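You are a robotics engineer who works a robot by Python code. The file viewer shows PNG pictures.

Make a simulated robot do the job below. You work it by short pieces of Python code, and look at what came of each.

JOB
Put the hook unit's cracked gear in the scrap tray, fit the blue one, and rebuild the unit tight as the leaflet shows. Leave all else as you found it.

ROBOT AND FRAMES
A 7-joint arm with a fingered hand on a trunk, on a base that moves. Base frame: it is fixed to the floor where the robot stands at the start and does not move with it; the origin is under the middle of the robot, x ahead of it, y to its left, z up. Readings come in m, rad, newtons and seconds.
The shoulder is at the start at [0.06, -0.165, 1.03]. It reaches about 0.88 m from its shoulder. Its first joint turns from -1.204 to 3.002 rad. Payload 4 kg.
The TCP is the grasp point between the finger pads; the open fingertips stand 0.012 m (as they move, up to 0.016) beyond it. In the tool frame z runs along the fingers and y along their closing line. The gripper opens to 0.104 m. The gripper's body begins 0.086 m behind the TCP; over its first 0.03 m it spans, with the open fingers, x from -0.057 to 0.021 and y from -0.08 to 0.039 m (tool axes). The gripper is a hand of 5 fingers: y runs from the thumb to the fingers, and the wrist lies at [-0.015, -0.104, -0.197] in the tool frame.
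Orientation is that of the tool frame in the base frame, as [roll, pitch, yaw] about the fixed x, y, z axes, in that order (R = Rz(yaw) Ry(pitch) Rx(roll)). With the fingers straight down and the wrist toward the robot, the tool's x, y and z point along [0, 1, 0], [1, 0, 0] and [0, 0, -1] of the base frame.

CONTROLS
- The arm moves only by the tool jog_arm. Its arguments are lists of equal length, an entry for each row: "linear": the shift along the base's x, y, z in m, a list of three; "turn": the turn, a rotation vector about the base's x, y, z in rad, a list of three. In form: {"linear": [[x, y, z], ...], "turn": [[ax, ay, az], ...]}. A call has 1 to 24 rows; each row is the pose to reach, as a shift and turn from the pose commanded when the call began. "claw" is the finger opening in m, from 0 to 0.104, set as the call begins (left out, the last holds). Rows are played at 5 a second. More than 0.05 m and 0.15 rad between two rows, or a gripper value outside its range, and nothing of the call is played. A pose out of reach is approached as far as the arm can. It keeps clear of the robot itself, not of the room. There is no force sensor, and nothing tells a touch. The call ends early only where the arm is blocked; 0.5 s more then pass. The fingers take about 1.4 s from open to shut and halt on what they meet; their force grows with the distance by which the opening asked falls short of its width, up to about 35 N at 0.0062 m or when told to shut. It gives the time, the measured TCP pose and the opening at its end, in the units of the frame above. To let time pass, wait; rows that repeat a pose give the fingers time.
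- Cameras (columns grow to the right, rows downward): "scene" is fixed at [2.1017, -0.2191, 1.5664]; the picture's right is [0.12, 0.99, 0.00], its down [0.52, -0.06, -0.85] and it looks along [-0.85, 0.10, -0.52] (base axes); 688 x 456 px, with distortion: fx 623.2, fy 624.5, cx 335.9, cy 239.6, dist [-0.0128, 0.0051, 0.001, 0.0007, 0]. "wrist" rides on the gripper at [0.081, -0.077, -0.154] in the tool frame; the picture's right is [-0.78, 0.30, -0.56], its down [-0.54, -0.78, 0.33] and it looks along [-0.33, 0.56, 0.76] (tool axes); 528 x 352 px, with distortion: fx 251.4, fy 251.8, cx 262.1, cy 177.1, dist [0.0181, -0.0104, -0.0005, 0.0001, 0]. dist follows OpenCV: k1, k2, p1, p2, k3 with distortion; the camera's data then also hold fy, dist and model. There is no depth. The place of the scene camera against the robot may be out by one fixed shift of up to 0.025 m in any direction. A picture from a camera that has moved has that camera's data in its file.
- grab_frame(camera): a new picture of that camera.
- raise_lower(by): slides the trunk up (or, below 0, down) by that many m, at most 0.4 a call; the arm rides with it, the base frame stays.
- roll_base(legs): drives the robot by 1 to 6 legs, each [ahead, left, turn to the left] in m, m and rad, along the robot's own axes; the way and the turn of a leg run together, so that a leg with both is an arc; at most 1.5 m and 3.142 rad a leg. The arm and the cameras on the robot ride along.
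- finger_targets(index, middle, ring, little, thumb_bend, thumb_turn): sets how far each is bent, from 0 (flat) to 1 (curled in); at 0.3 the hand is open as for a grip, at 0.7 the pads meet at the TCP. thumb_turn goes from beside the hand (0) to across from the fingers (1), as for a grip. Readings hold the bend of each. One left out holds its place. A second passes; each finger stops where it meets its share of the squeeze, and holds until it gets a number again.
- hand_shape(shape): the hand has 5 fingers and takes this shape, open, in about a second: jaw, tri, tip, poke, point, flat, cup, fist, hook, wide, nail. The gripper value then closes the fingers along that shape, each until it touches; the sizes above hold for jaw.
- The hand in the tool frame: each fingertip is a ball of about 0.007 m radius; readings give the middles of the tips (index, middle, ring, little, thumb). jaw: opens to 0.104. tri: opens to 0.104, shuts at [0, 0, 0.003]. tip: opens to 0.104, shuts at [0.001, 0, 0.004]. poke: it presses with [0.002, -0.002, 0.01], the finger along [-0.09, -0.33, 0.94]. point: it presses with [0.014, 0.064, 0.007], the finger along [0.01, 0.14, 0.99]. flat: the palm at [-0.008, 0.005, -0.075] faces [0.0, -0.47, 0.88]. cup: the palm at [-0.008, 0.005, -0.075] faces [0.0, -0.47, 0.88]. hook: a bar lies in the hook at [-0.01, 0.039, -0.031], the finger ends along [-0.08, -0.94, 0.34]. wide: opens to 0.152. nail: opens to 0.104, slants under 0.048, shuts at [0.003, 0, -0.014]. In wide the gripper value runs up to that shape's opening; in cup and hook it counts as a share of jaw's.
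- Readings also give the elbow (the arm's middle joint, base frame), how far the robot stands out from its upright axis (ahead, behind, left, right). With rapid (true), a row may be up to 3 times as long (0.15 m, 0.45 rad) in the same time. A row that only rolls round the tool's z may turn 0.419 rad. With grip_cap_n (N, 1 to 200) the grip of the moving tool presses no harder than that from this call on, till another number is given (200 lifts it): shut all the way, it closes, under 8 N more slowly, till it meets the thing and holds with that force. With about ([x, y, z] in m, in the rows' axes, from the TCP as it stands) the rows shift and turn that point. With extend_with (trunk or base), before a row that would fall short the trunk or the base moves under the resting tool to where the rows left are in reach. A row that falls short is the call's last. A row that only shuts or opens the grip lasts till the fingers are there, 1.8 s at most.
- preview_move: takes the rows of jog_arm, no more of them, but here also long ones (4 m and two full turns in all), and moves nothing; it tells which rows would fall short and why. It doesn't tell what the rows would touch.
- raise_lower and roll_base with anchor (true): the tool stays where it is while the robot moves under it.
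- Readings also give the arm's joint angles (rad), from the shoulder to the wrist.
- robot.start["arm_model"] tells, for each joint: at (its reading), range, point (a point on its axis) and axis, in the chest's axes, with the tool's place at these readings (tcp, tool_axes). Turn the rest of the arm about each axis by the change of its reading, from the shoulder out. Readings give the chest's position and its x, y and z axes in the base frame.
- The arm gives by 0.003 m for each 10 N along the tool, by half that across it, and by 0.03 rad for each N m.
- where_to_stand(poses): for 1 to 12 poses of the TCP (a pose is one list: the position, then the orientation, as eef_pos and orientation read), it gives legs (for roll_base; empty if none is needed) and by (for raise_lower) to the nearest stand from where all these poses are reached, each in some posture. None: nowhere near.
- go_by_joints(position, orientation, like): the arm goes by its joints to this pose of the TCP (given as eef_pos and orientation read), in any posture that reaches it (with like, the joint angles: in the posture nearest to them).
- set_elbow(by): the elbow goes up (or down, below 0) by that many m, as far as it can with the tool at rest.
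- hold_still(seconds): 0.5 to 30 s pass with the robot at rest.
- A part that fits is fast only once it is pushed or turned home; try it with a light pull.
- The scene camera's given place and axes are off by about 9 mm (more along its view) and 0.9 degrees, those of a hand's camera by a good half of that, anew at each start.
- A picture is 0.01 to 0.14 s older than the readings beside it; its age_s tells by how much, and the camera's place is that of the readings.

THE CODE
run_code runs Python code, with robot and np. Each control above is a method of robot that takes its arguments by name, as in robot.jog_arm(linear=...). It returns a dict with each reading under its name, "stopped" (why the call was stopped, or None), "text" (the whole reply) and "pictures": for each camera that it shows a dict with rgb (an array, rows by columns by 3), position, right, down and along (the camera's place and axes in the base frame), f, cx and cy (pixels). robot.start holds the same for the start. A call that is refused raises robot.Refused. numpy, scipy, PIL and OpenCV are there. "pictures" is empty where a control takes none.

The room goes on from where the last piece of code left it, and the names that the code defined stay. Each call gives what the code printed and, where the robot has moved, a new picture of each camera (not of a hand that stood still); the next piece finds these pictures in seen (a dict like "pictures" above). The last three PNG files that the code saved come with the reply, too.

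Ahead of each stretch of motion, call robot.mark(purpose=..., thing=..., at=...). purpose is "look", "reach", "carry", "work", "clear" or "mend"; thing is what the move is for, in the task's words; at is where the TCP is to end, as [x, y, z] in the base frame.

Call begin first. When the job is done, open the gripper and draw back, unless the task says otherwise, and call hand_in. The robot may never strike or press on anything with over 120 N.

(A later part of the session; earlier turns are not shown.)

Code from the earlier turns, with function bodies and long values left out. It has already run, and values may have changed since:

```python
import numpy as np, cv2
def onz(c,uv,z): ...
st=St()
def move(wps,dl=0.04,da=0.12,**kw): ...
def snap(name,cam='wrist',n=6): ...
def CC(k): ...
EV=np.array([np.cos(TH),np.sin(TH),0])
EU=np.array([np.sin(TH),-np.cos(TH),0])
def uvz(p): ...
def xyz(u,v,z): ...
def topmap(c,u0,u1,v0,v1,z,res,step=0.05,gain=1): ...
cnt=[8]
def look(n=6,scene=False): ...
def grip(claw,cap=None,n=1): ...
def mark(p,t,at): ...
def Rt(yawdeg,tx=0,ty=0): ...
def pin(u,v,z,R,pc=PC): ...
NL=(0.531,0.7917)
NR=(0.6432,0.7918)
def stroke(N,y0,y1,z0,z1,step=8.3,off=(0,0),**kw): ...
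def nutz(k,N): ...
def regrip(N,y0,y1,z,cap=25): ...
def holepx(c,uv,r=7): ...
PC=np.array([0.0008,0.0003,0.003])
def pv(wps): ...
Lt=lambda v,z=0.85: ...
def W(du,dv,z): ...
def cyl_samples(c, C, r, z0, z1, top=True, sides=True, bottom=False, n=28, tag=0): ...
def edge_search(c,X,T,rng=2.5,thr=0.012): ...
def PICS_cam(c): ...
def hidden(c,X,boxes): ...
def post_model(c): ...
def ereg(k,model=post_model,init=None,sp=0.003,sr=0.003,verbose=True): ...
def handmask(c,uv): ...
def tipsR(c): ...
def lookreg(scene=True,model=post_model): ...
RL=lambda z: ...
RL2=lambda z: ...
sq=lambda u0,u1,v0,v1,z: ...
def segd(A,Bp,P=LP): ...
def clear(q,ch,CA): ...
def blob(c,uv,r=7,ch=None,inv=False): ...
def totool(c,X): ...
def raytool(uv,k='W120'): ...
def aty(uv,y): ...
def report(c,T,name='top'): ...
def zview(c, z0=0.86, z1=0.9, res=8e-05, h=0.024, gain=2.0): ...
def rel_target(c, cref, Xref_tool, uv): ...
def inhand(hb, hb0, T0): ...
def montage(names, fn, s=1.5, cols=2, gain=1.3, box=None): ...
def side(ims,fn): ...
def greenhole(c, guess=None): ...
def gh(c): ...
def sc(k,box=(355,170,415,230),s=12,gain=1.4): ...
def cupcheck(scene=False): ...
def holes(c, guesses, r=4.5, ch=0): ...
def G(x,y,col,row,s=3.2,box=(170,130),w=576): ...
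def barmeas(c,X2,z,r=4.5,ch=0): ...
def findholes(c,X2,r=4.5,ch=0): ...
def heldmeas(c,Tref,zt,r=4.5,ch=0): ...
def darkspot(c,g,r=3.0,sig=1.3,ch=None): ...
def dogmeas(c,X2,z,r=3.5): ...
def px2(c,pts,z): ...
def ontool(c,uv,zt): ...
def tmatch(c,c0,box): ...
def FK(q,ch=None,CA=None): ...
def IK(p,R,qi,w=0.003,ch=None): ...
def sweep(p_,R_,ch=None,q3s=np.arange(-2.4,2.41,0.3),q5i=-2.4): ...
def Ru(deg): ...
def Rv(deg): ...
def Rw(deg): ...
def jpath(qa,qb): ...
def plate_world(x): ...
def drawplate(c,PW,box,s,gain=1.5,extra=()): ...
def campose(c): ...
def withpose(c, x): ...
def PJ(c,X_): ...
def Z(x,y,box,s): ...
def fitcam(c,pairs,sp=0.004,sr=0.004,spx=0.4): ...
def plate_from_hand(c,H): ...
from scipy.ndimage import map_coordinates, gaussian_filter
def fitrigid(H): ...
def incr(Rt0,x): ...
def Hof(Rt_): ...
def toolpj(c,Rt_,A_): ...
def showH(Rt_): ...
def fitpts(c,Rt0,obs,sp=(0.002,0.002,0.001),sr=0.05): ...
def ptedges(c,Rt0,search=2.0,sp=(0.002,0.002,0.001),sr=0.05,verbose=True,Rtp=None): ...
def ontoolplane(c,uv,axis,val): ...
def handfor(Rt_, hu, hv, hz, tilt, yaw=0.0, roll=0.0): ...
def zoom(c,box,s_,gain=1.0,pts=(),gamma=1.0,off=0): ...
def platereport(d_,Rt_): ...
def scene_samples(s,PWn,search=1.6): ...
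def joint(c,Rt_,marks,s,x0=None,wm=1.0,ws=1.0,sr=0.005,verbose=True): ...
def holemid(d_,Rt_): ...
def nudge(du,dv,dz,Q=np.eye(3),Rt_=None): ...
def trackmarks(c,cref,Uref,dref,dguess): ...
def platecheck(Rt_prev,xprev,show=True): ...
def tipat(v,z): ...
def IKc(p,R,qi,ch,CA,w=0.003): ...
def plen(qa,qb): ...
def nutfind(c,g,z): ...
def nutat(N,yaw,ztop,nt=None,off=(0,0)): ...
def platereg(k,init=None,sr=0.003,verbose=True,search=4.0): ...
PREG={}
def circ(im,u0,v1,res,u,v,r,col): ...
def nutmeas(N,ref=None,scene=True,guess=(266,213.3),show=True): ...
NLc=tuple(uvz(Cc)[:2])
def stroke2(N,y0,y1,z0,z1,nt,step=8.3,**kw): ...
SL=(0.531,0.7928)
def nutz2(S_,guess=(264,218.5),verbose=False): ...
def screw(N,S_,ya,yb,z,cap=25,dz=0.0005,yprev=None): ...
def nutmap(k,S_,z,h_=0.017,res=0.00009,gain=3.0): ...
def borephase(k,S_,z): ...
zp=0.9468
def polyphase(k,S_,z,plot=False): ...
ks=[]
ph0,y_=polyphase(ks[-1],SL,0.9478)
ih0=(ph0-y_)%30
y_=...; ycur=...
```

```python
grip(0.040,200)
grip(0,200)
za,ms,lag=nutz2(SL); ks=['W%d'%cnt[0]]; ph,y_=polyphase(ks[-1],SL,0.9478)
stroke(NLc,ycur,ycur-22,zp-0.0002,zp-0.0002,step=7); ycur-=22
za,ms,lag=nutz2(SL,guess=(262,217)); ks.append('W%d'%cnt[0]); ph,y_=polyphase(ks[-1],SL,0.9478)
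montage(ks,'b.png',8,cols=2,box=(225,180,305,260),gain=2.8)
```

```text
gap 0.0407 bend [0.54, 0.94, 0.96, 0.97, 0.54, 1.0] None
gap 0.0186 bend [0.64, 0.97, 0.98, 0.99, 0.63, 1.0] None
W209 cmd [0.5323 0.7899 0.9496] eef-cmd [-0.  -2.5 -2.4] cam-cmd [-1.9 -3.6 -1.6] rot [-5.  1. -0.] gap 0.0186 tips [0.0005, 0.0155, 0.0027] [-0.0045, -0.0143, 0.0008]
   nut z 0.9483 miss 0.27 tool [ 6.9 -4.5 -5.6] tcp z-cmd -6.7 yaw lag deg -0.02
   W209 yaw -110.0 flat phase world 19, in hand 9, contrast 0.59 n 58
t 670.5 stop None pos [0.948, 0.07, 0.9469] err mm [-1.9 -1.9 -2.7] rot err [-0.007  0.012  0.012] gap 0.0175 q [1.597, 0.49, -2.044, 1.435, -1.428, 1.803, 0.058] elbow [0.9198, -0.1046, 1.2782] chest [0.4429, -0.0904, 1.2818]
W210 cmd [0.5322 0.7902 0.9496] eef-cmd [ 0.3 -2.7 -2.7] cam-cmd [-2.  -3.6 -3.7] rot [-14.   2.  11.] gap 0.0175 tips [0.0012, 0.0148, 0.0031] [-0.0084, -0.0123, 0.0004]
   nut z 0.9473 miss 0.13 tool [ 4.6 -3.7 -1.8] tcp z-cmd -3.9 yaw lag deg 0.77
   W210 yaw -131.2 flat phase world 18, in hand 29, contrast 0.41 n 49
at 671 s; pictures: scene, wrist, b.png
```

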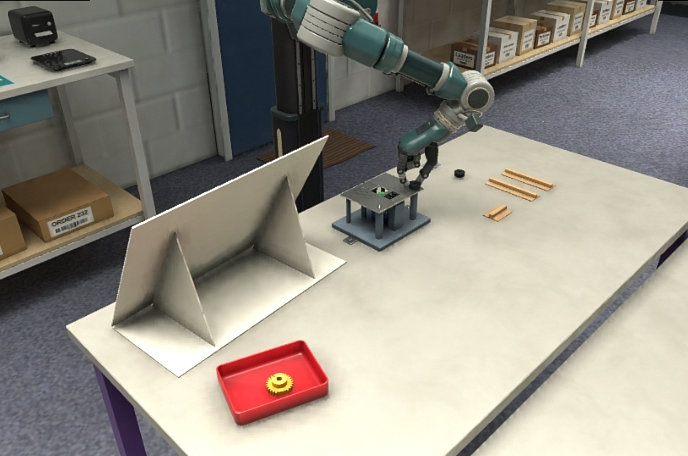

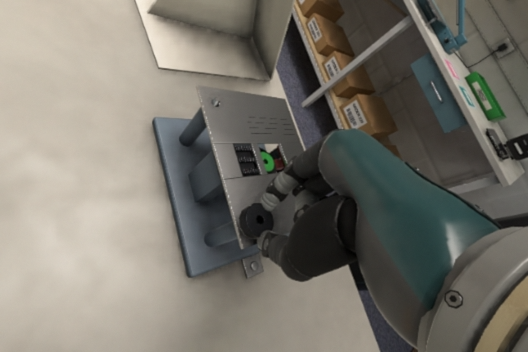

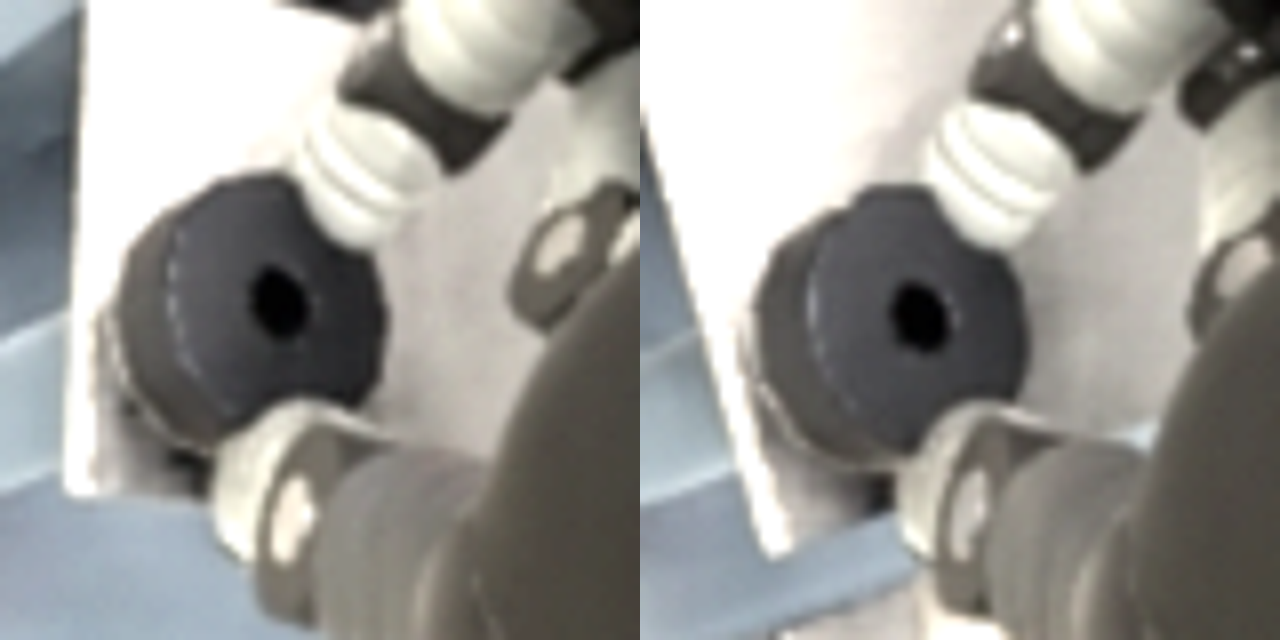

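```python
mark('clear','left thumb nut',st.p+[0,0,0.025])
grip(0.042,15)
r=move([(st.p+[0,0,0.012],st.R),(st.p+[0,0,0.028],st.R)],dl=0.02)
c=look(n=10,scene=True); kL='W%d'%cnt[0]; d_=platereg(kL)
uv=holepx(d_,PJ(d_,xyz(*SL,0.9478))[0]); uv=holepx(d_,uv); print(np.round(uvz(onz(d_,uv,0.9478)),4)); polyphase(kL,SL,0.9478)
print(nutz('S%d'%cnt[0],NL),nutz('S16',NL))
Rn=Rt(-30,-2)
Pn=pin(0.2745,0.7295,0.8615,Rn,PC)
wps=[(xyz(0.47,0.78,0.975),Rt(-105,-2)),(xyz(0.36,0.75,0.955),Rt(-60,-2)),(xyz(0.285,0.732,0.915),Rt(-33,-2)),(Pn+[0,0,0.018],Rn)]
print(pv(wps+[(Pn,Rn)]))
mark('reach','right thumb nut',Pn)
r=move(wps,dl=0.04,da=0.14)
c=look(n=8)
Xn,uvn=nutfind(c,xyz(0.274,0.729,0.864),0.8640)
side([topmap(c,0.25,0.30,0.705,0.755,0.864,0.0001,0.005,2.5),nutmap(kL,SL,0.9478,0.025,0.0001),nutmap('W16',SL,0.9478,0.025,0.0001)],'a.png')
```

```text
gap 0.0439 bend [0.54, 0.93, 0.96, 0.97, 0.53, 1.0] None
t 672.9 stop None pos [0.9502, 0.0721, 0.9764] err mm [ 0.3  0.2 -1.2] rot err [0.003 0.006 0.002] gap 0.0437 q [1.646, 0.515, -2.023, 1.47, -1.405, 1.843, 0.073] elbow [0.9244, -0.1136, 1.2944] chest [0.4461, -0.0888, 1.2818]
W211 cmd [0.5322 0.7902 0.9776] eef-cmd [-0.   0.4 -1.2] cam-cmd [-0.4 -0.8 -1.9] rot [-3.  4.  0.] gap 0.0437 tips [0.0, 0.0282, 0.0046] [0.0001, -0.029, 0.0028]
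W211 n 107 mad 0.2 tcp [0.5313 0.7891 0.9751] -cmd [-0.8 -1.1 -2.5] x [-0.4 -0.3 -0.7 -0.4  1.4  0.8]
[0.531  0.7927 0.9478]
   W211 yaw -131.8 flat phase world 20, in hand 2, contrast 0.58 n 61
{'topedge': np.float64(0.9544), 'hole': np.float64(0.9474), 'low': np.float64(0.9278)} {'topedge': np.float64(0.9544), 'hole': np.float64(0.9474), 'low': np.float64(0.9256)}
every row is in reach
t 676.8 stop None pos [0.7423, 0.2354, 0.8824] err mm [-0.1 -0.3 -0.1] rot err [-0.004  0.002  0.001] gap 0.0437 q [1.459, 0.031, -2.126, 1.806, -2.278, 1.6, -0.637] elbow [0.8515, 0.033, 1.2361] chest [0.4444, -0.0865, 1.2835]
W212 cmd [0.275  0.7287 0.8825] eef-cmd [ 0.2 -0.2 -0.1] cam-cmd [ 0.5  0.2 -2.4] rot [-3. -2.  3.] gap 0.0437 tips [0.0, 0.0282, 0.0046] [0.0001, -0.029, 0.0028]
px [249.43 222.3 ] [0.272  0.7297 0.864 ] tool [ 3.5 -1.6 16. ]
at 677 s; pictures: scene, wrist, a.png
```

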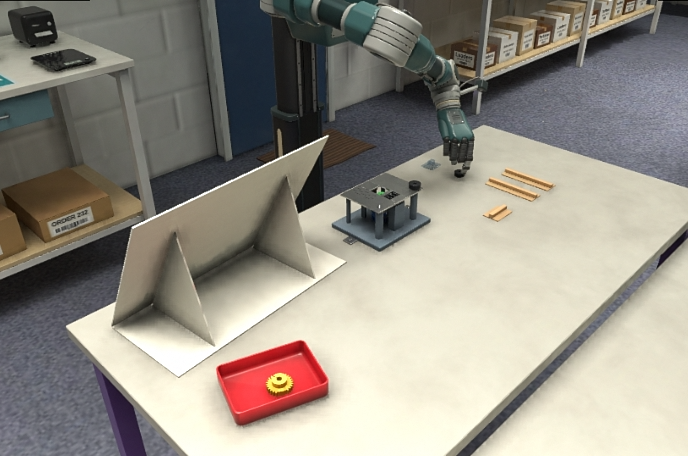

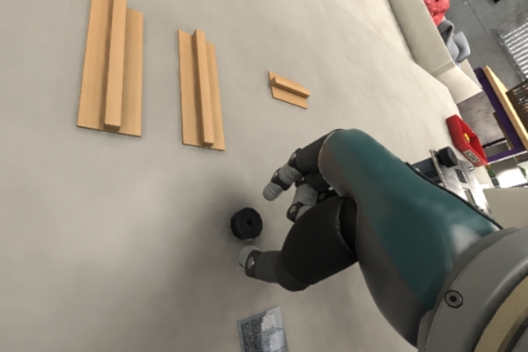

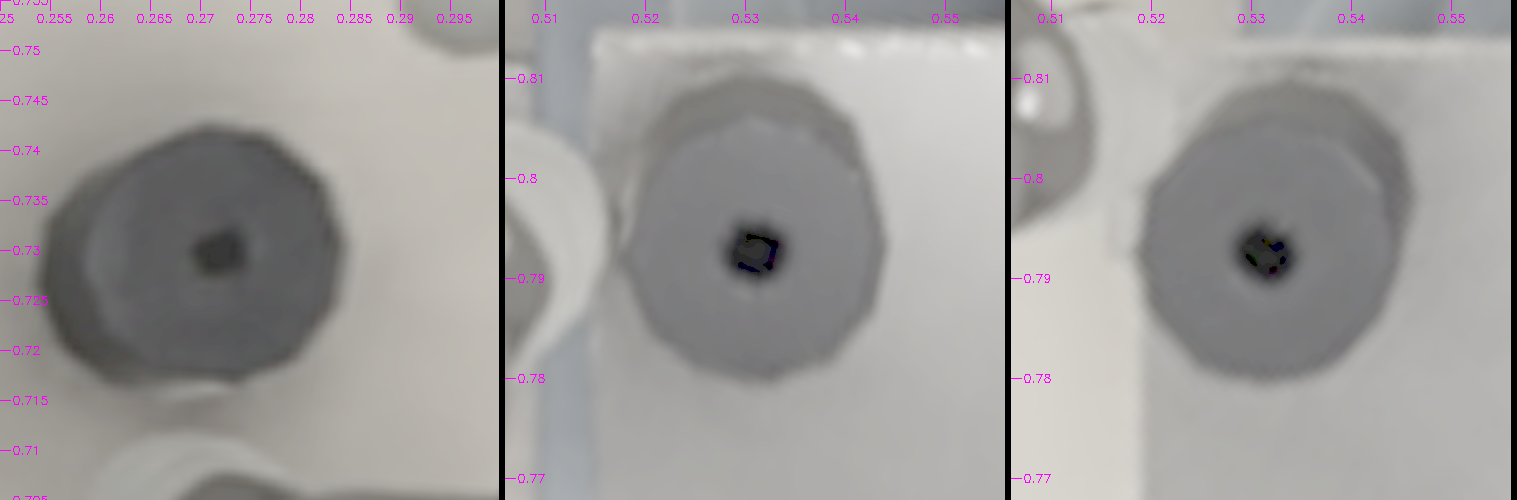

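```python
Pn=Pn+Rn@np.array([0.0025,-0.0007,0]); Pn[2]=0.8647
r=move([(Pn+[0,0,0.008],Rn),(Pn,Rn)],dl=0.02,claw=0.040)
c=look(n=8)
Xn,uvn=nutfind(c,Xn,0.8640)
tl=totool(c,Xn)
if abs(tl[0]-0.0005)<0.0015 and abs(tl[1]+0.0005)<0.002:
    grip(0,15)
    c=look(n=8); Xn,uvn=nutfind(c,Xn,0.8640)
    mark('carry','right thumb nut',xyz(0.6432,0.7918,0.951))
    r=move([(st.p+[0,0,0.008],Rn),(st.p+[0,0,0.025],Rn)])
    c=look(n=12); Xn,uvn=nutfind(c,Xn+[0,0,0.025],c['tcpc'][2]+0.0005)
    montage(['W%d'%(cnt[0]-1),'W%d'%cnt[0]],'a.png',9,box=(225,180,305,260),gain=2.8)
```

```text
t 677.6 stop None pos [0.7419, 0.2381, 0.8651] err mm [0.6 0.1 0.4] rot err [-0.004  0.002  0.001] gap 0.0401 q [1.429, 0.014, -2.145, 1.763, -2.299, 1.58, -0.635] elbow [0.8453, 0.0354, 1.2256] chest [0.4443, -0.0866, 1.2835]
W213 cmd [0.2725 0.7294 0.8647] eef-cmd [0.3 0.5 0.4] cam-cmd [ 0.2  1.7 -1.3] rot [-3. -2.  0.] gap 0.0401 tips [-0.0005, 0.0263, 0.0037] [-0.0003, -0.0287, 0.0032]
px [263.48 219.82] [0.2712 0.73   0.864 ] tool [ 0.7 -1.6 -0.7]
gap 0.0187 bend [0.63, 0.96, 0.98, 0.99, 0.62, 1.0] None
W214 cmd [0.2725 0.7294 0.8647] eef-cmd [ 0.7  0.4 -0.1] cam-cmd [ 0.5  1.7 -1.8] rot [-4. -2.  0.] gap 0.0187 tips [0.0017, 0.0161, 0.0046] [-0.0005, -0.0182, 0.0029]
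px [262.76 221.28] [0.2703 0.7288 0.864 ] tool [ 1.1 -3.2 -1.2]
t 679.8 stop None pos [0.7415, 0.2386, 0.8881] err mm [ 0.2  0.6 -1.6] rot err [-0.004  0.002  0.001] gap 0.0187 q [1.473, 0.028, -2.112, 1.81, -2.262, 1.607, -0.642] elbow [0.8495, 0.0321, 1.2399] chest [0.4443, -0.0866, 1.2834]
W215 cmd [0.2725 0.7294 0.8897] eef-cmd [-0.3  0.5 -1.6] cam-cmd [-0.6 -0.3 -1.7] rot [-5. -3.  1.] gap 0.0187 tips [0.0004, 0.0159, 0.0037] [-0.0005, -0.0182, 0.0029]
px [263.37 221.94] [0.2702 0.7264 0.8885] tool [ 0.1 -3.2 -0.6]
at 680 s; pictures: scene, wrist, a.png
```

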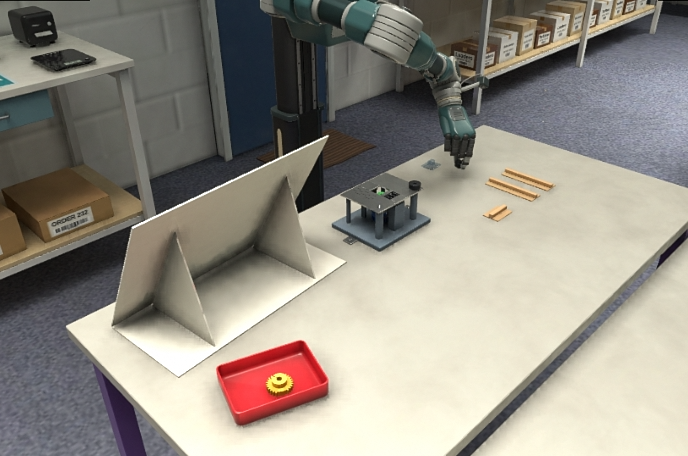

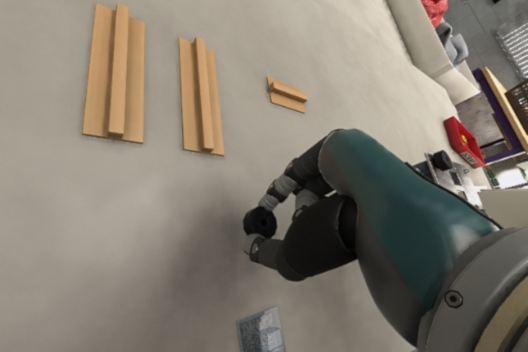

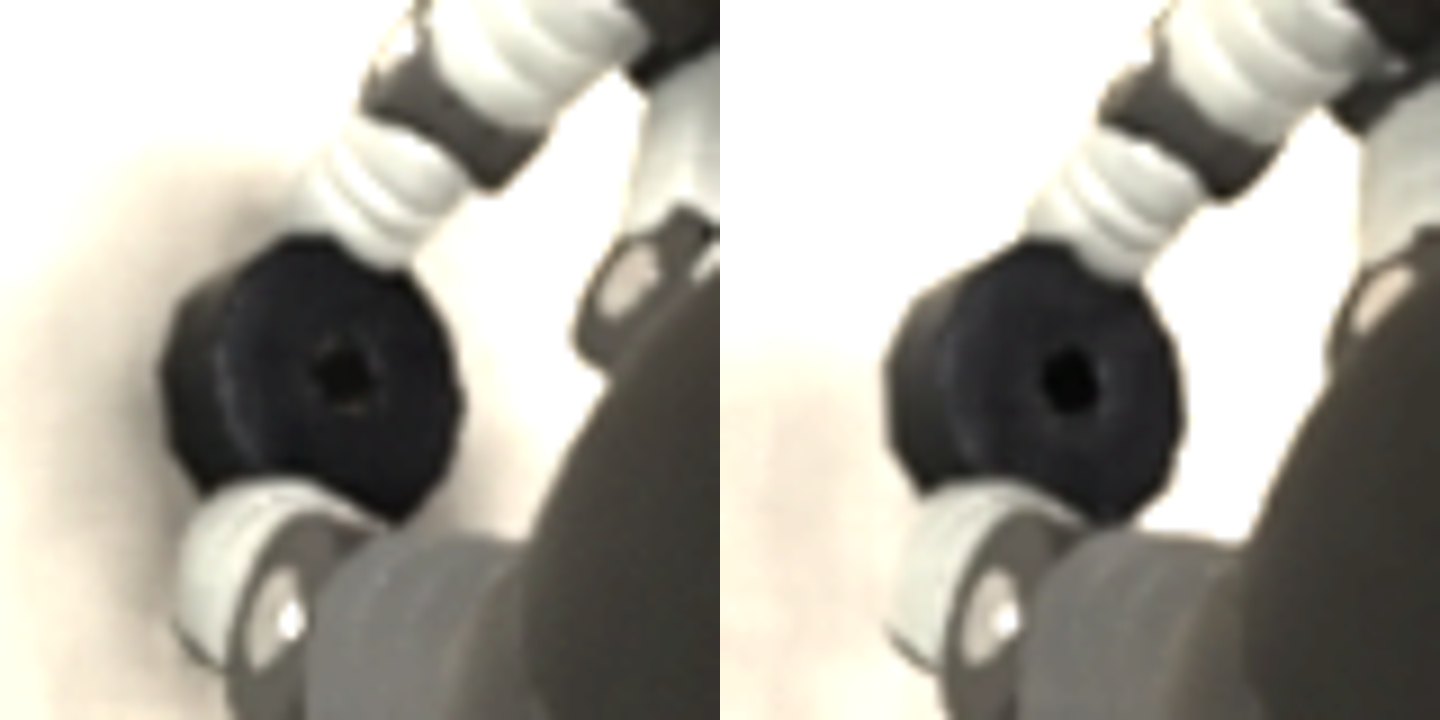

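```python
NT=np.array([-0.0005,-0.0026,0.0005])
tg=nutat(NR,10,0.985,off=(0.002,-0.002))
wps=[(xyz(0.29,0.735,0.93),Rt(-28,-2)),(xyz(0.38,0.75,0.98),Rt(-18,-2)),(xyz(0.53,0.775,0.992),Rt(-2,-2)),(xyz(0.62,0.788,0.99),Rt(8,-2)),tg]
print(pv(wps+[nutat(NR,10,0.951),nutat(NR,-80,0.951),nutat(NR,-170,0.951)]))
r=move(wps,dl=0.04,da=0.13)
c=look(n=12,scene=True); k='W%d'%cnt[0]; d_=platereg(k)
ims=[]
for kk in (k,'W211','W190','W203'):
    col=[]
    for z in (0.9335,0.940):
        im=np.array(topmap(PREG[kk],NR[0]-0.01,NR[0]+0.01,NR[1]-0.01,NR[1]+0.01,z,0.00005,0.002,1.3)).copy(); circ(im,NR[0]-0.01,NR[1]+0.01,0.00005,NR[0],NR[1],0.00225,(255,0,0))
        if z<0.935: circ(im,NR[0]-0.01,NR[1]+0.01,0.00005,NR[0],NR[1],0.0035,(0,160,0))
        col.append(im)
    ims.append(np.concatenate(col,0))
side(ims,'a.png')
```

```text
every row is in reach
t 683.4 stop None pos [1.0215, -0.0148, 0.9855] err mm [ 0.5  0.  -0.1] rot err [ 0.    -0.005 -0.003] gap 0.0178 q [1.772, 1.384, -2.126, 2.019, -2.19, 0.667, -2.368] elbow [0.8547, -0.3939, 1.2893] chest [0.4446, -0.0911, 1.2835]
W216 cmd [0.6443 0.7923 0.9856] eef-cmd [ 0.3  0.4 -0.1] cam-cmd [-0.4  1.7 -0.8] rot [ 5. -0. -3.] gap 0.0178 tips [0.0004, 0.0159, 0.0037] [0.0012, -0.0188, 0.0031]
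W216 n 127 mad 0.29 tcp [0.6429 0.795  0.9852] -cmd [-1.3  2.8 -0.4] x [-0.9  1.   0.3 -0.2 -1.6  0.3]
at 683 s; pictures: scene, wrist, a.png
```

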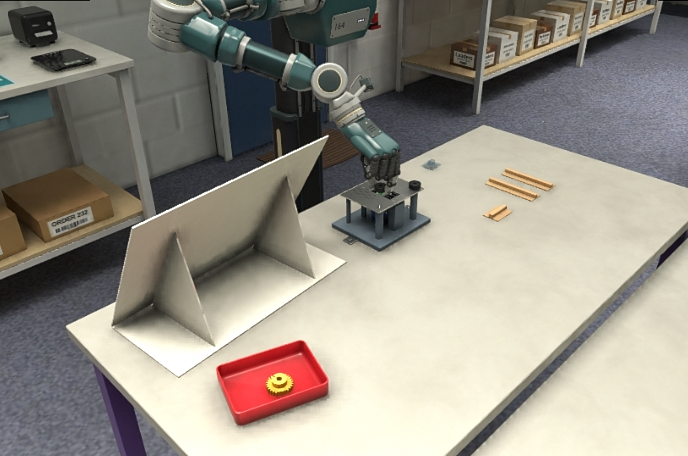

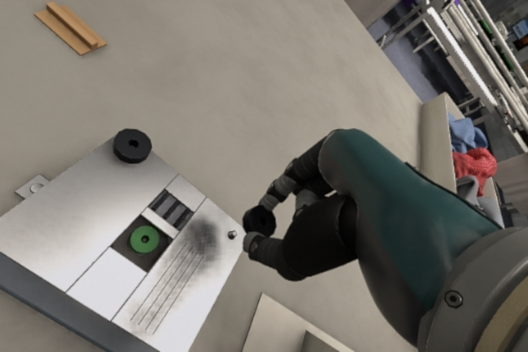

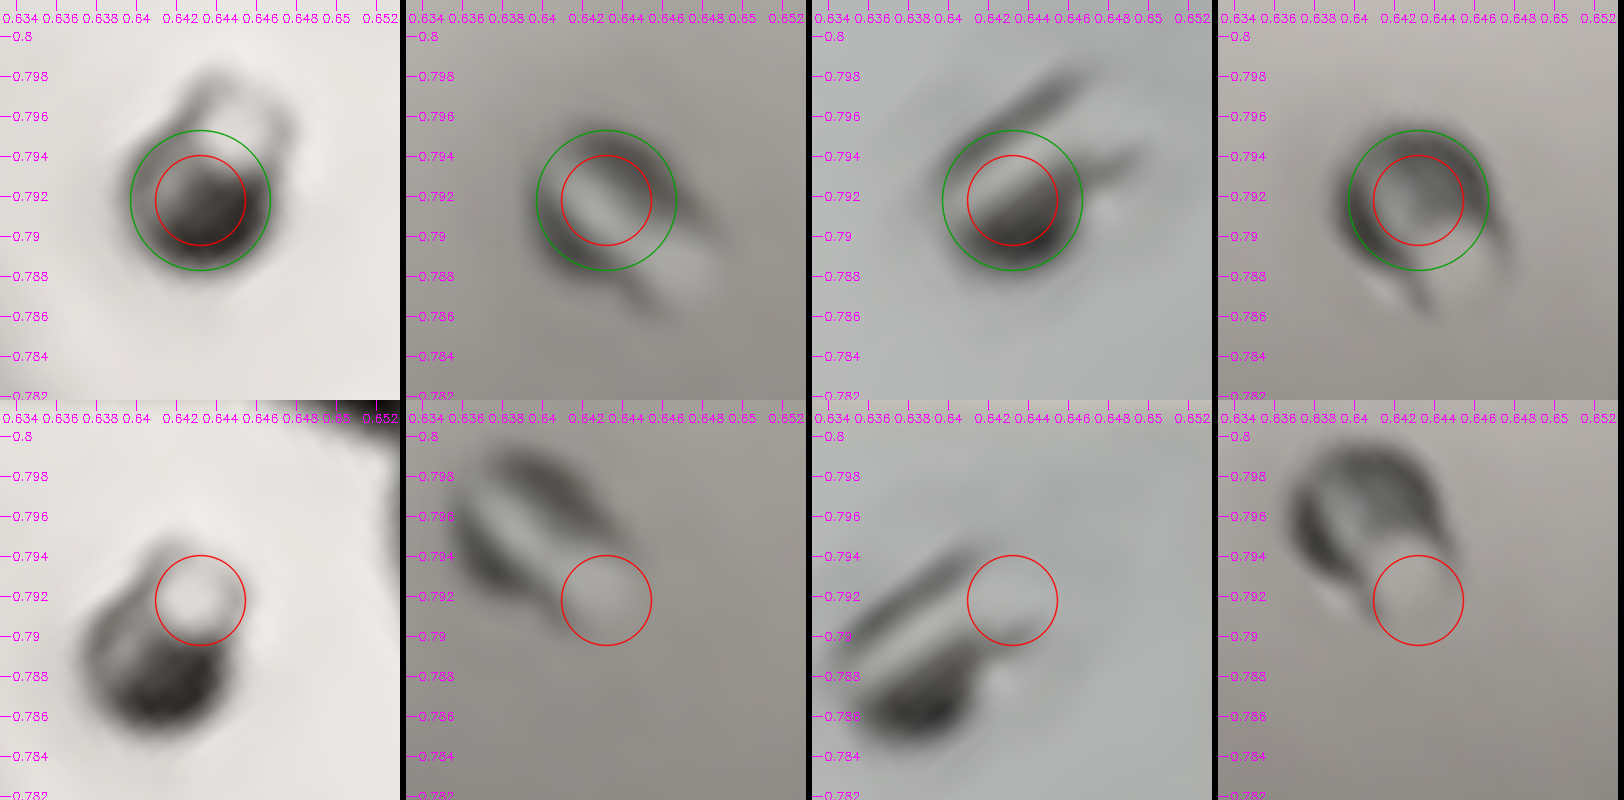

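```python
SR=(0.6429,0.7924)
R10=st.R.copy(); p1=xyz(0.6436,0.7921,0.9578)
r=move([(p1+[0,0,0.012],R10),(p1,R10)],dl=0.018)
def nutmeas2(S_,guess):
    c=look(n=10,scene=False); k=cnt[0]; d_=platereg('W%d'%k)
    uv=holepx(d_,guess); uv=holepx(d_,uv); print('hole px',np.round(uv,2))
    for zt in (0.002,0.001,0.0,-0.001):
        X_=onz(d_,uv,d_['tcpr'][2]-zt); print('   if tool z',zt*1000,'-> err mm',np.round((uvz(X_)[:2]-S_)*1000,1),'z',round(X_[2],4),'tool',np.round(d_['Rr'].T@(X_-d_['tcpr'])*1000,1))
    snap('S%d'%k,'scene',16); return d_,uv
dn,uvn=nutmeas2(SR,(263.4,221.9))
k=cnt[0]
side([zoom(CC(n),(362,178,398,216),16,1.5,[xyz(*NR,0.940),xyz(*NR,0.952)]) for n in ('S39','S47','S%d'%k)],'a.png')
print(nutz('S35',NR),nutz('S39',NR),nutz('S47',NR),nutz('S%d'%k,NR))
```

```text
t 684.3 stop None pos [1.022, -0.0148, 0.9574] err mm [ 1.5 -0.4 -0.4] rot err [-0.001 -0.003 -0.002] gap 0.0178 q [1.695, 1.354, -2.135, 1.986, -2.286, 0.607, -2.286] elbow [0.8647, -0.3845, 1.2843] chest [0.4447, -0.091, 1.2835]
W217 cmd [0.6436 0.7921 0.9578] eef-cmd [ 1.2  0.9 -0.4] cam-cmd [-0.9  1.6 -1.7] rot [ 2. -2. -2.] gap 0.0178 tips [0.0004, 0.0159, 0.0037] [0.0012, -0.0188, 0.0031]
W217 n 115 mad 0.38 tcp [0.6421 0.7953 0.9556] -cmd [-1.5  3.2 -2.2] x [-0.6  1.6 -0.5 -9.4 -0.9 -0.8]
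hole px [262.78 220.99]
   if tool z 2.0 -> err mm [-0.1  1.7] z 0.9536 tool [-0.4 -1.4  2. ]
   if tool z 1.0 -> err mm [-0.6  1. ] z 0.9546 tool [ 0.1 -1.9  0.9]
   if tool z 0.0 -> err mm [-1.   0.4] z 0.9556 tool [ 0.6 -2.5 -0.1]
   if tool z -1.0 -> err mm [-1.4 -0.2] z 0.9566 tool [ 1.2 -3.  -1.1]
{'topedge': np.float64(0.9566), 'hole': np.float64(0.948), 'low': np.float64(0.925)} {'topedge': np.float64(0.9568), 'hole': np.float64(0.95), 'low': np.float64(0.925)} {'topedge': np.float64(0.9748), 'hole': np.float64(0.9694), 'low': np.float64(0.939)} {'topedge': np.float64(0.9748), 'hole': np.float64(0.9696), 'low': np.float64(0.9376)}
at 684 s; pictures: scene, wrist, a.png
```

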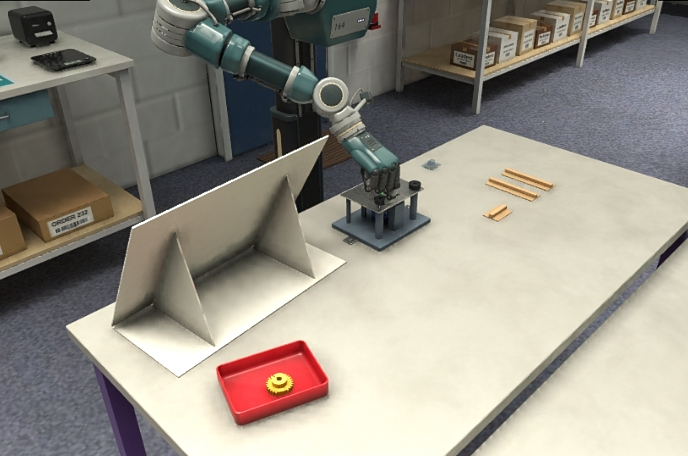

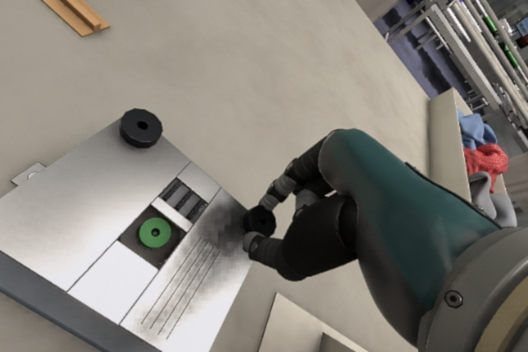

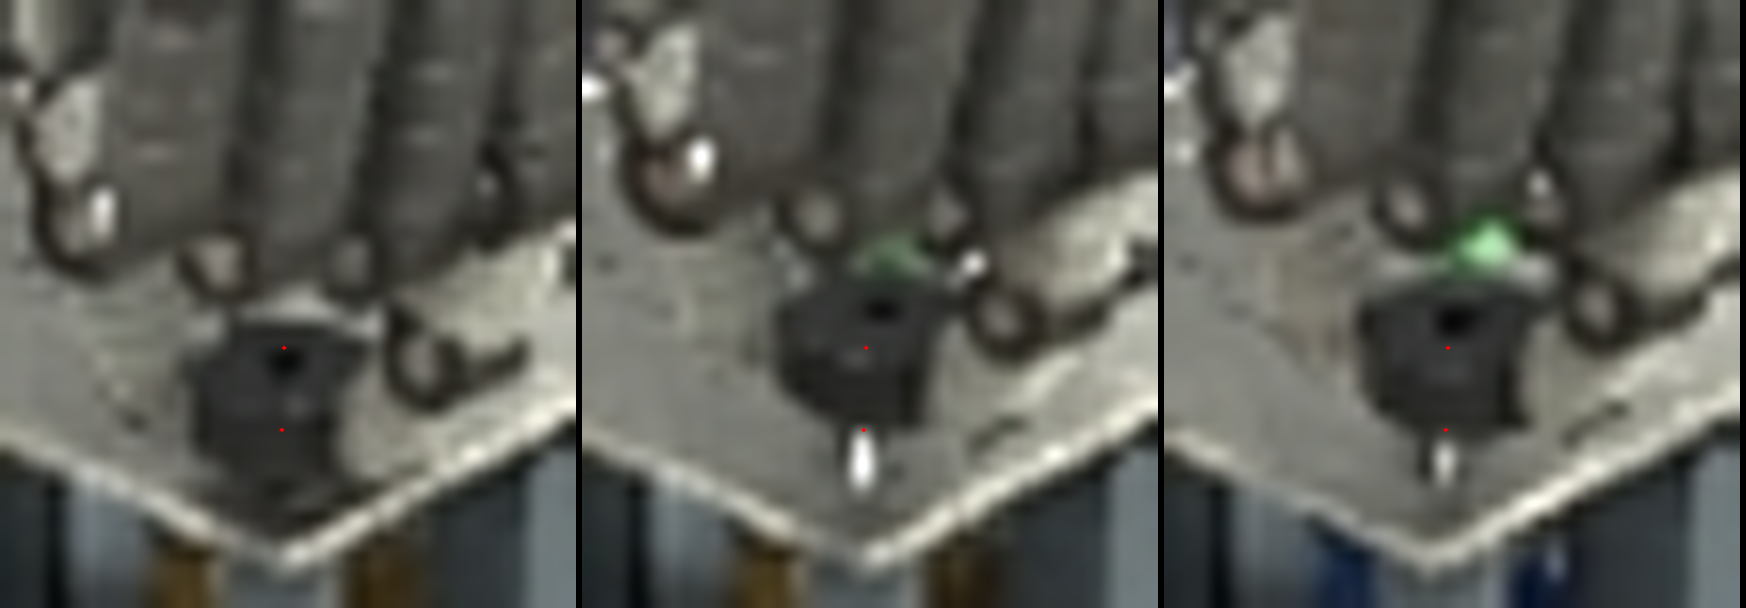

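```python
p0=st.p+0.0009*EU-0.0005*EV
r=move([(p0,R10),(p0-[0,0,0.002],R10),(p0-[0,0,0.0042],R10)])
dn,uvn=nutmeas2(SR,uvn)
k=cnt[0]
side([zoom(CC(n),(362,178,398,216),16,1.5,[xyz(*NR,0.940),xyz(*NR,0.952)]) for n in ('S39','S217','S%d'%k)],'a.png')
montage(['W217','W%d'%k],'b.png',9,box=(225,180,305,260),gain=2.8)
```

```text
t 684.8 stop None pos [1.0218, -0.0141, 0.9538] err mm [1.1 1.3 0.2] rot err [ 0.001 -0.004 -0.002] gap 0.0186 q [1.684, 1.351, -2.135, 1.981, -2.299, 0.599, -2.278] elbow [0.8642, -0.3836, 1.2819] chest [0.4445, -0.0915, 1.2835]
W218 cmd [0.6445 0.7916 0.9536] eef-cmd [-0.3  1.7  0.2] cam-cmd [-1.4  1.1 -1.9] rot [ 3. -0. -2.] gap 0.0186 tips [0.0005, 0.0164, 0.0041] [0.0004, -0.0171, 0.003]
W218 n 115 mad 0.37 tcp [0.6432 0.7948 0.952 ] -cmd [-1.3  3.2 -1.6] x [ 0.   2.1  0.2 -5.2 -0.8  0.1]
hole px [263.05 220.86]
   if tool z 2.0 -> err mm [1.1 1.4] z 0.95 tool [-0.6 -1.2  2. ]
   if tool z 1.0 -> err mm [0.7 0.8] z 0.951 tool [-0.1 -1.7  0.9]
   if tool z 0.0 -> err mm [0.2 0.1] z 0.952 tool [ 0.4 -2.2 -0.1]
   if tool z -1.0 -> err mm [-0.2 -0.5] z 0.953 tool [ 1.  -2.8 -1.1]
at 685 s; pictures: scene, wrist, a.png, b.png
```

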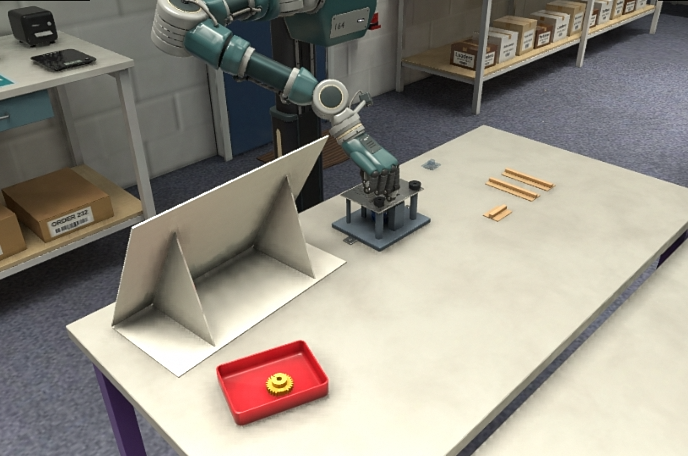

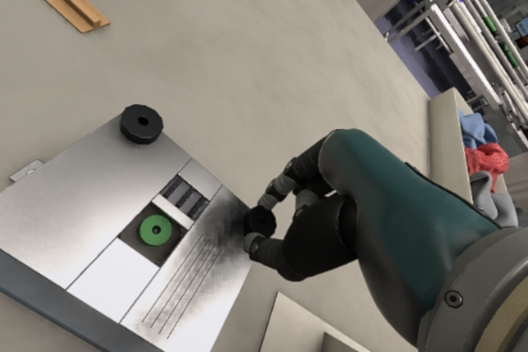

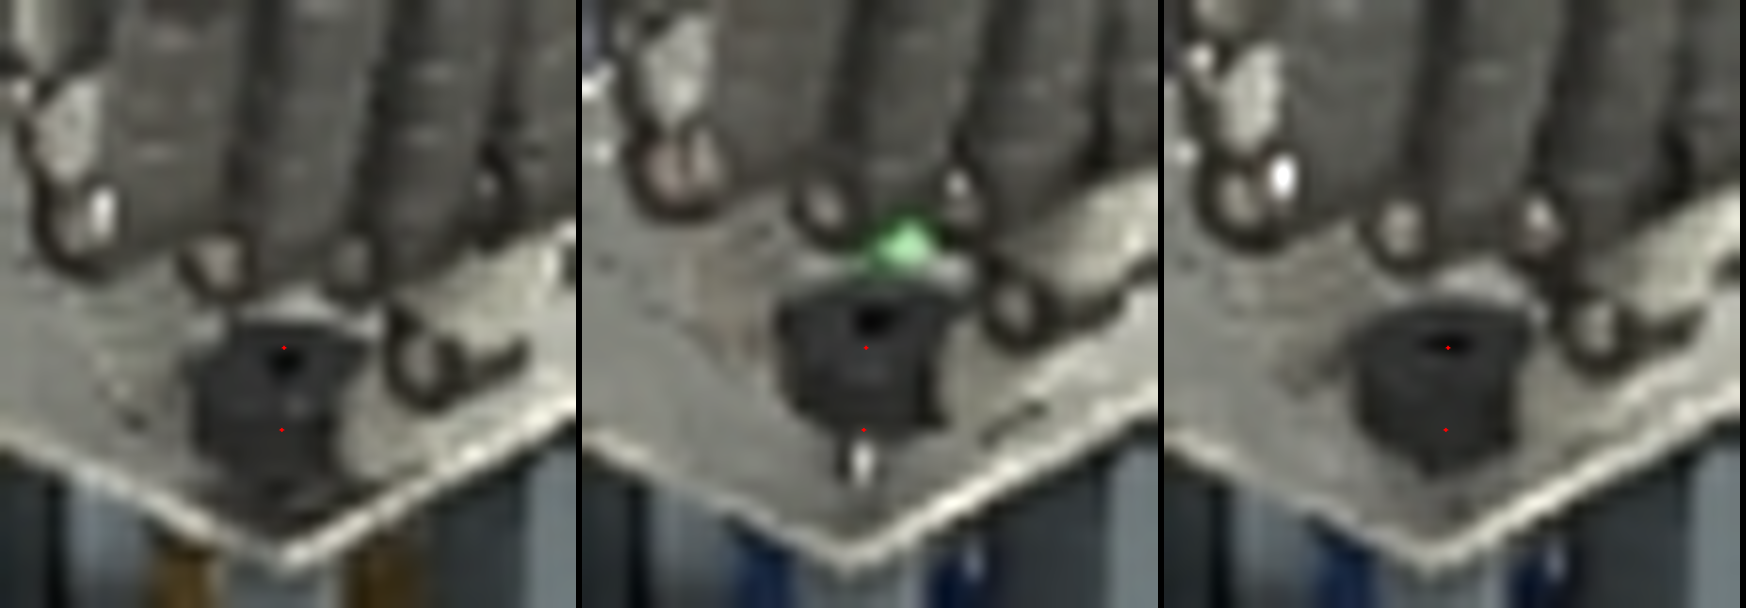

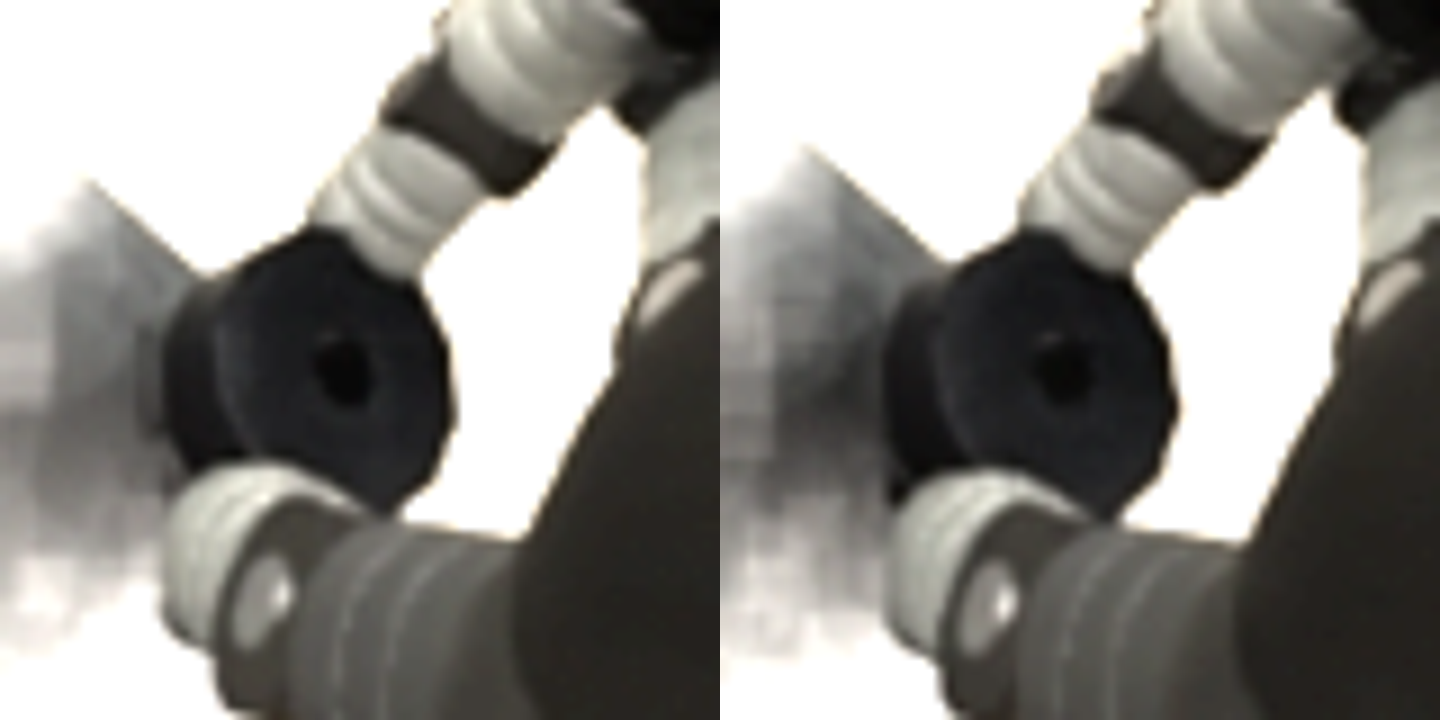

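```python
ntc=np.array([-0.0006,-0.0006,0.0])
Cc=st.p+st.R@ntc; NRc=tuple(uvz(Cc)[:2]); zc=Cc[2]; print(NRc,zc)
mark('work','right thumb nut',nutat(NRc,-170,zc-0.002,ntc)[0])
r=stroke2(NRc,10,-170,zc-0.0014,zc-0.0022,ntc)
HR=[nutz2(SR,guess=uvn)]
if HR[-1][1]<1.5 and HR[-1][0]<0.9526:
    zp=0.9490
    for i in range(2):
        HR.append(screw(NRc,SR,10,-170,zp)); zp-=0.0004
        if HR[-1][1]>1.5 or HR[-1][0]>0.9525: break
k=cnt[0]; snap('S%d'%k,'scene',12); print(nutz('S%d'%k,NR))
montage(['W%d'%(k-1),'W%d'%k],'b.png',9,box=(225,180,305,260),gain=2.8)
```

```text
(np.float64(0.6451950100893407), np.float64(0.7911136642057577)) 0.9535790603019785
t 689.9 stop None pos [1.0207, -0.0153, 0.9509] err mm [-0.1  1.8 -0.5] rot err [-0.002  0.007 -0.003] gap 0.0191 q [1.546, 0.719, -1.955, 1.185, -1.253, 1.855, 0.262] elbow [0.9299, -0.1792, 1.263] chest [0.4448, -0.0894, 1.2765]
W219 cmd [0.6459 0.7906 0.9514] eef-cmd [-1.5  1.1 -0.5] cam-cmd [-3.9 -2.7  0.4] rot [-6.  2. -3.] gap 0.0191 tips [0.0005, 0.0164, 0.0041] [0.0003, -0.0176, 0.0027]
   nut z 0.9512 miss 0.05 tool [ 1.2 -2.7 -1.4] tcp z-cmd -1.5 yaw lag deg -0.22
gap 0.0395 bend [0.54, 0.93, 0.95, 0.97, 0.54, 1.0] None
t 694.8 stop None pos [1.0203, -0.0171, 0.9523] err mm [-0.7  0.   0.3] rot err [-0.003 -0.001  0.002] gap 0.0395 q [1.714, 1.363, -2.142, 1.993, -2.265, 0.614, -2.311] elbow [0.8605, -0.3868, 1.2756] chest [0.4449, -0.0924, 1.273]
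gap 0.0181 bend [0.63, 0.95, 0.97, 0.99, 0.62, 1.0] None
t 701.2 stop None pos [1.0196, -0.0147, 0.95] err mm [-0.8  0.7 -1.2] rot err [0.001 0.003 0.   ] gap 0.0161 q [1.562, 0.716, -1.981, 1.192, -1.239, 1.841, 0.262] elbow [0.93, -0.1822, 1.2632] chest [0.4455, -0.0899, 1.2745]
W220 cmd [0.6443 0.7914 0.9512] eef-cmd [-1.1 -0.2 -1.2] cam-cmd [-3.4 -0.3 -1.6] rot [-3.  5. -2.] gap 0.0161 tips [-0.0003, 0.016, 0.0034] [-0.0001, -0.0169, 0.0012]
   nut z 0.9504 miss 0.15 tool [ 1.9 -2.2 -1.9] tcp z-cmd -2.6 yaw lag deg -0.02
gap 0.0416 bend [0.54, 0.93, 0.96, 0.97, 0.54, 1.0] None
t 705.9 stop None pos [1.0212, -0.0169, 0.9511] err mm [ 0.2  0.2 -0.5] rot err [-0.004 -0.004 -0.001] gap 0.0412 q [1.719, 1.361, -2.152, 1.993, -2.274, 0.613, -2.304] elbow [0.8642, -0.3851, 1.2765] chest [0.4454, -0.0914, 1.2746]
gap 0.0178 bend [0.62, 0.97, 0.99, 1.0, 0.62, 1.0] None
t 712.8 stop None pos [1.0201, -0.0141, 0.9498] err mm [-0.3  1.3 -1. ] rot err [-0.002  0.007  0.   ] gap 0.0171 q [1.524, 0.723, -1.908, 1.183, -1.281, 1.88, 0.267] elbow [0.9292, -0.1836, 1.2534] chest [0.4453, -0.0896, 1.273]
W221 cmd [0.6443 0.7914 0.9508] eef-cmd [-1.2  0.6 -1. ] cam-cmd [-1.9  0.  -1.5] rot [-7.  4.  0.] gap 0.0171 tips [0.0008, 0.0167, 0.0037] [-0.0008, -0.0163, 0.0023]
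   nut z 0.9496 miss 0.89 tool [ 1.2 -0.4  0. ] tcp z-cmd -1.1 yaw lag deg 0.04
{'topedge': np.float64(0.959), 'hole': np.float64(0.9502), 'low': np.float64(0.9258)}
at 713 s; pictures: scene, wrist, b.png
```

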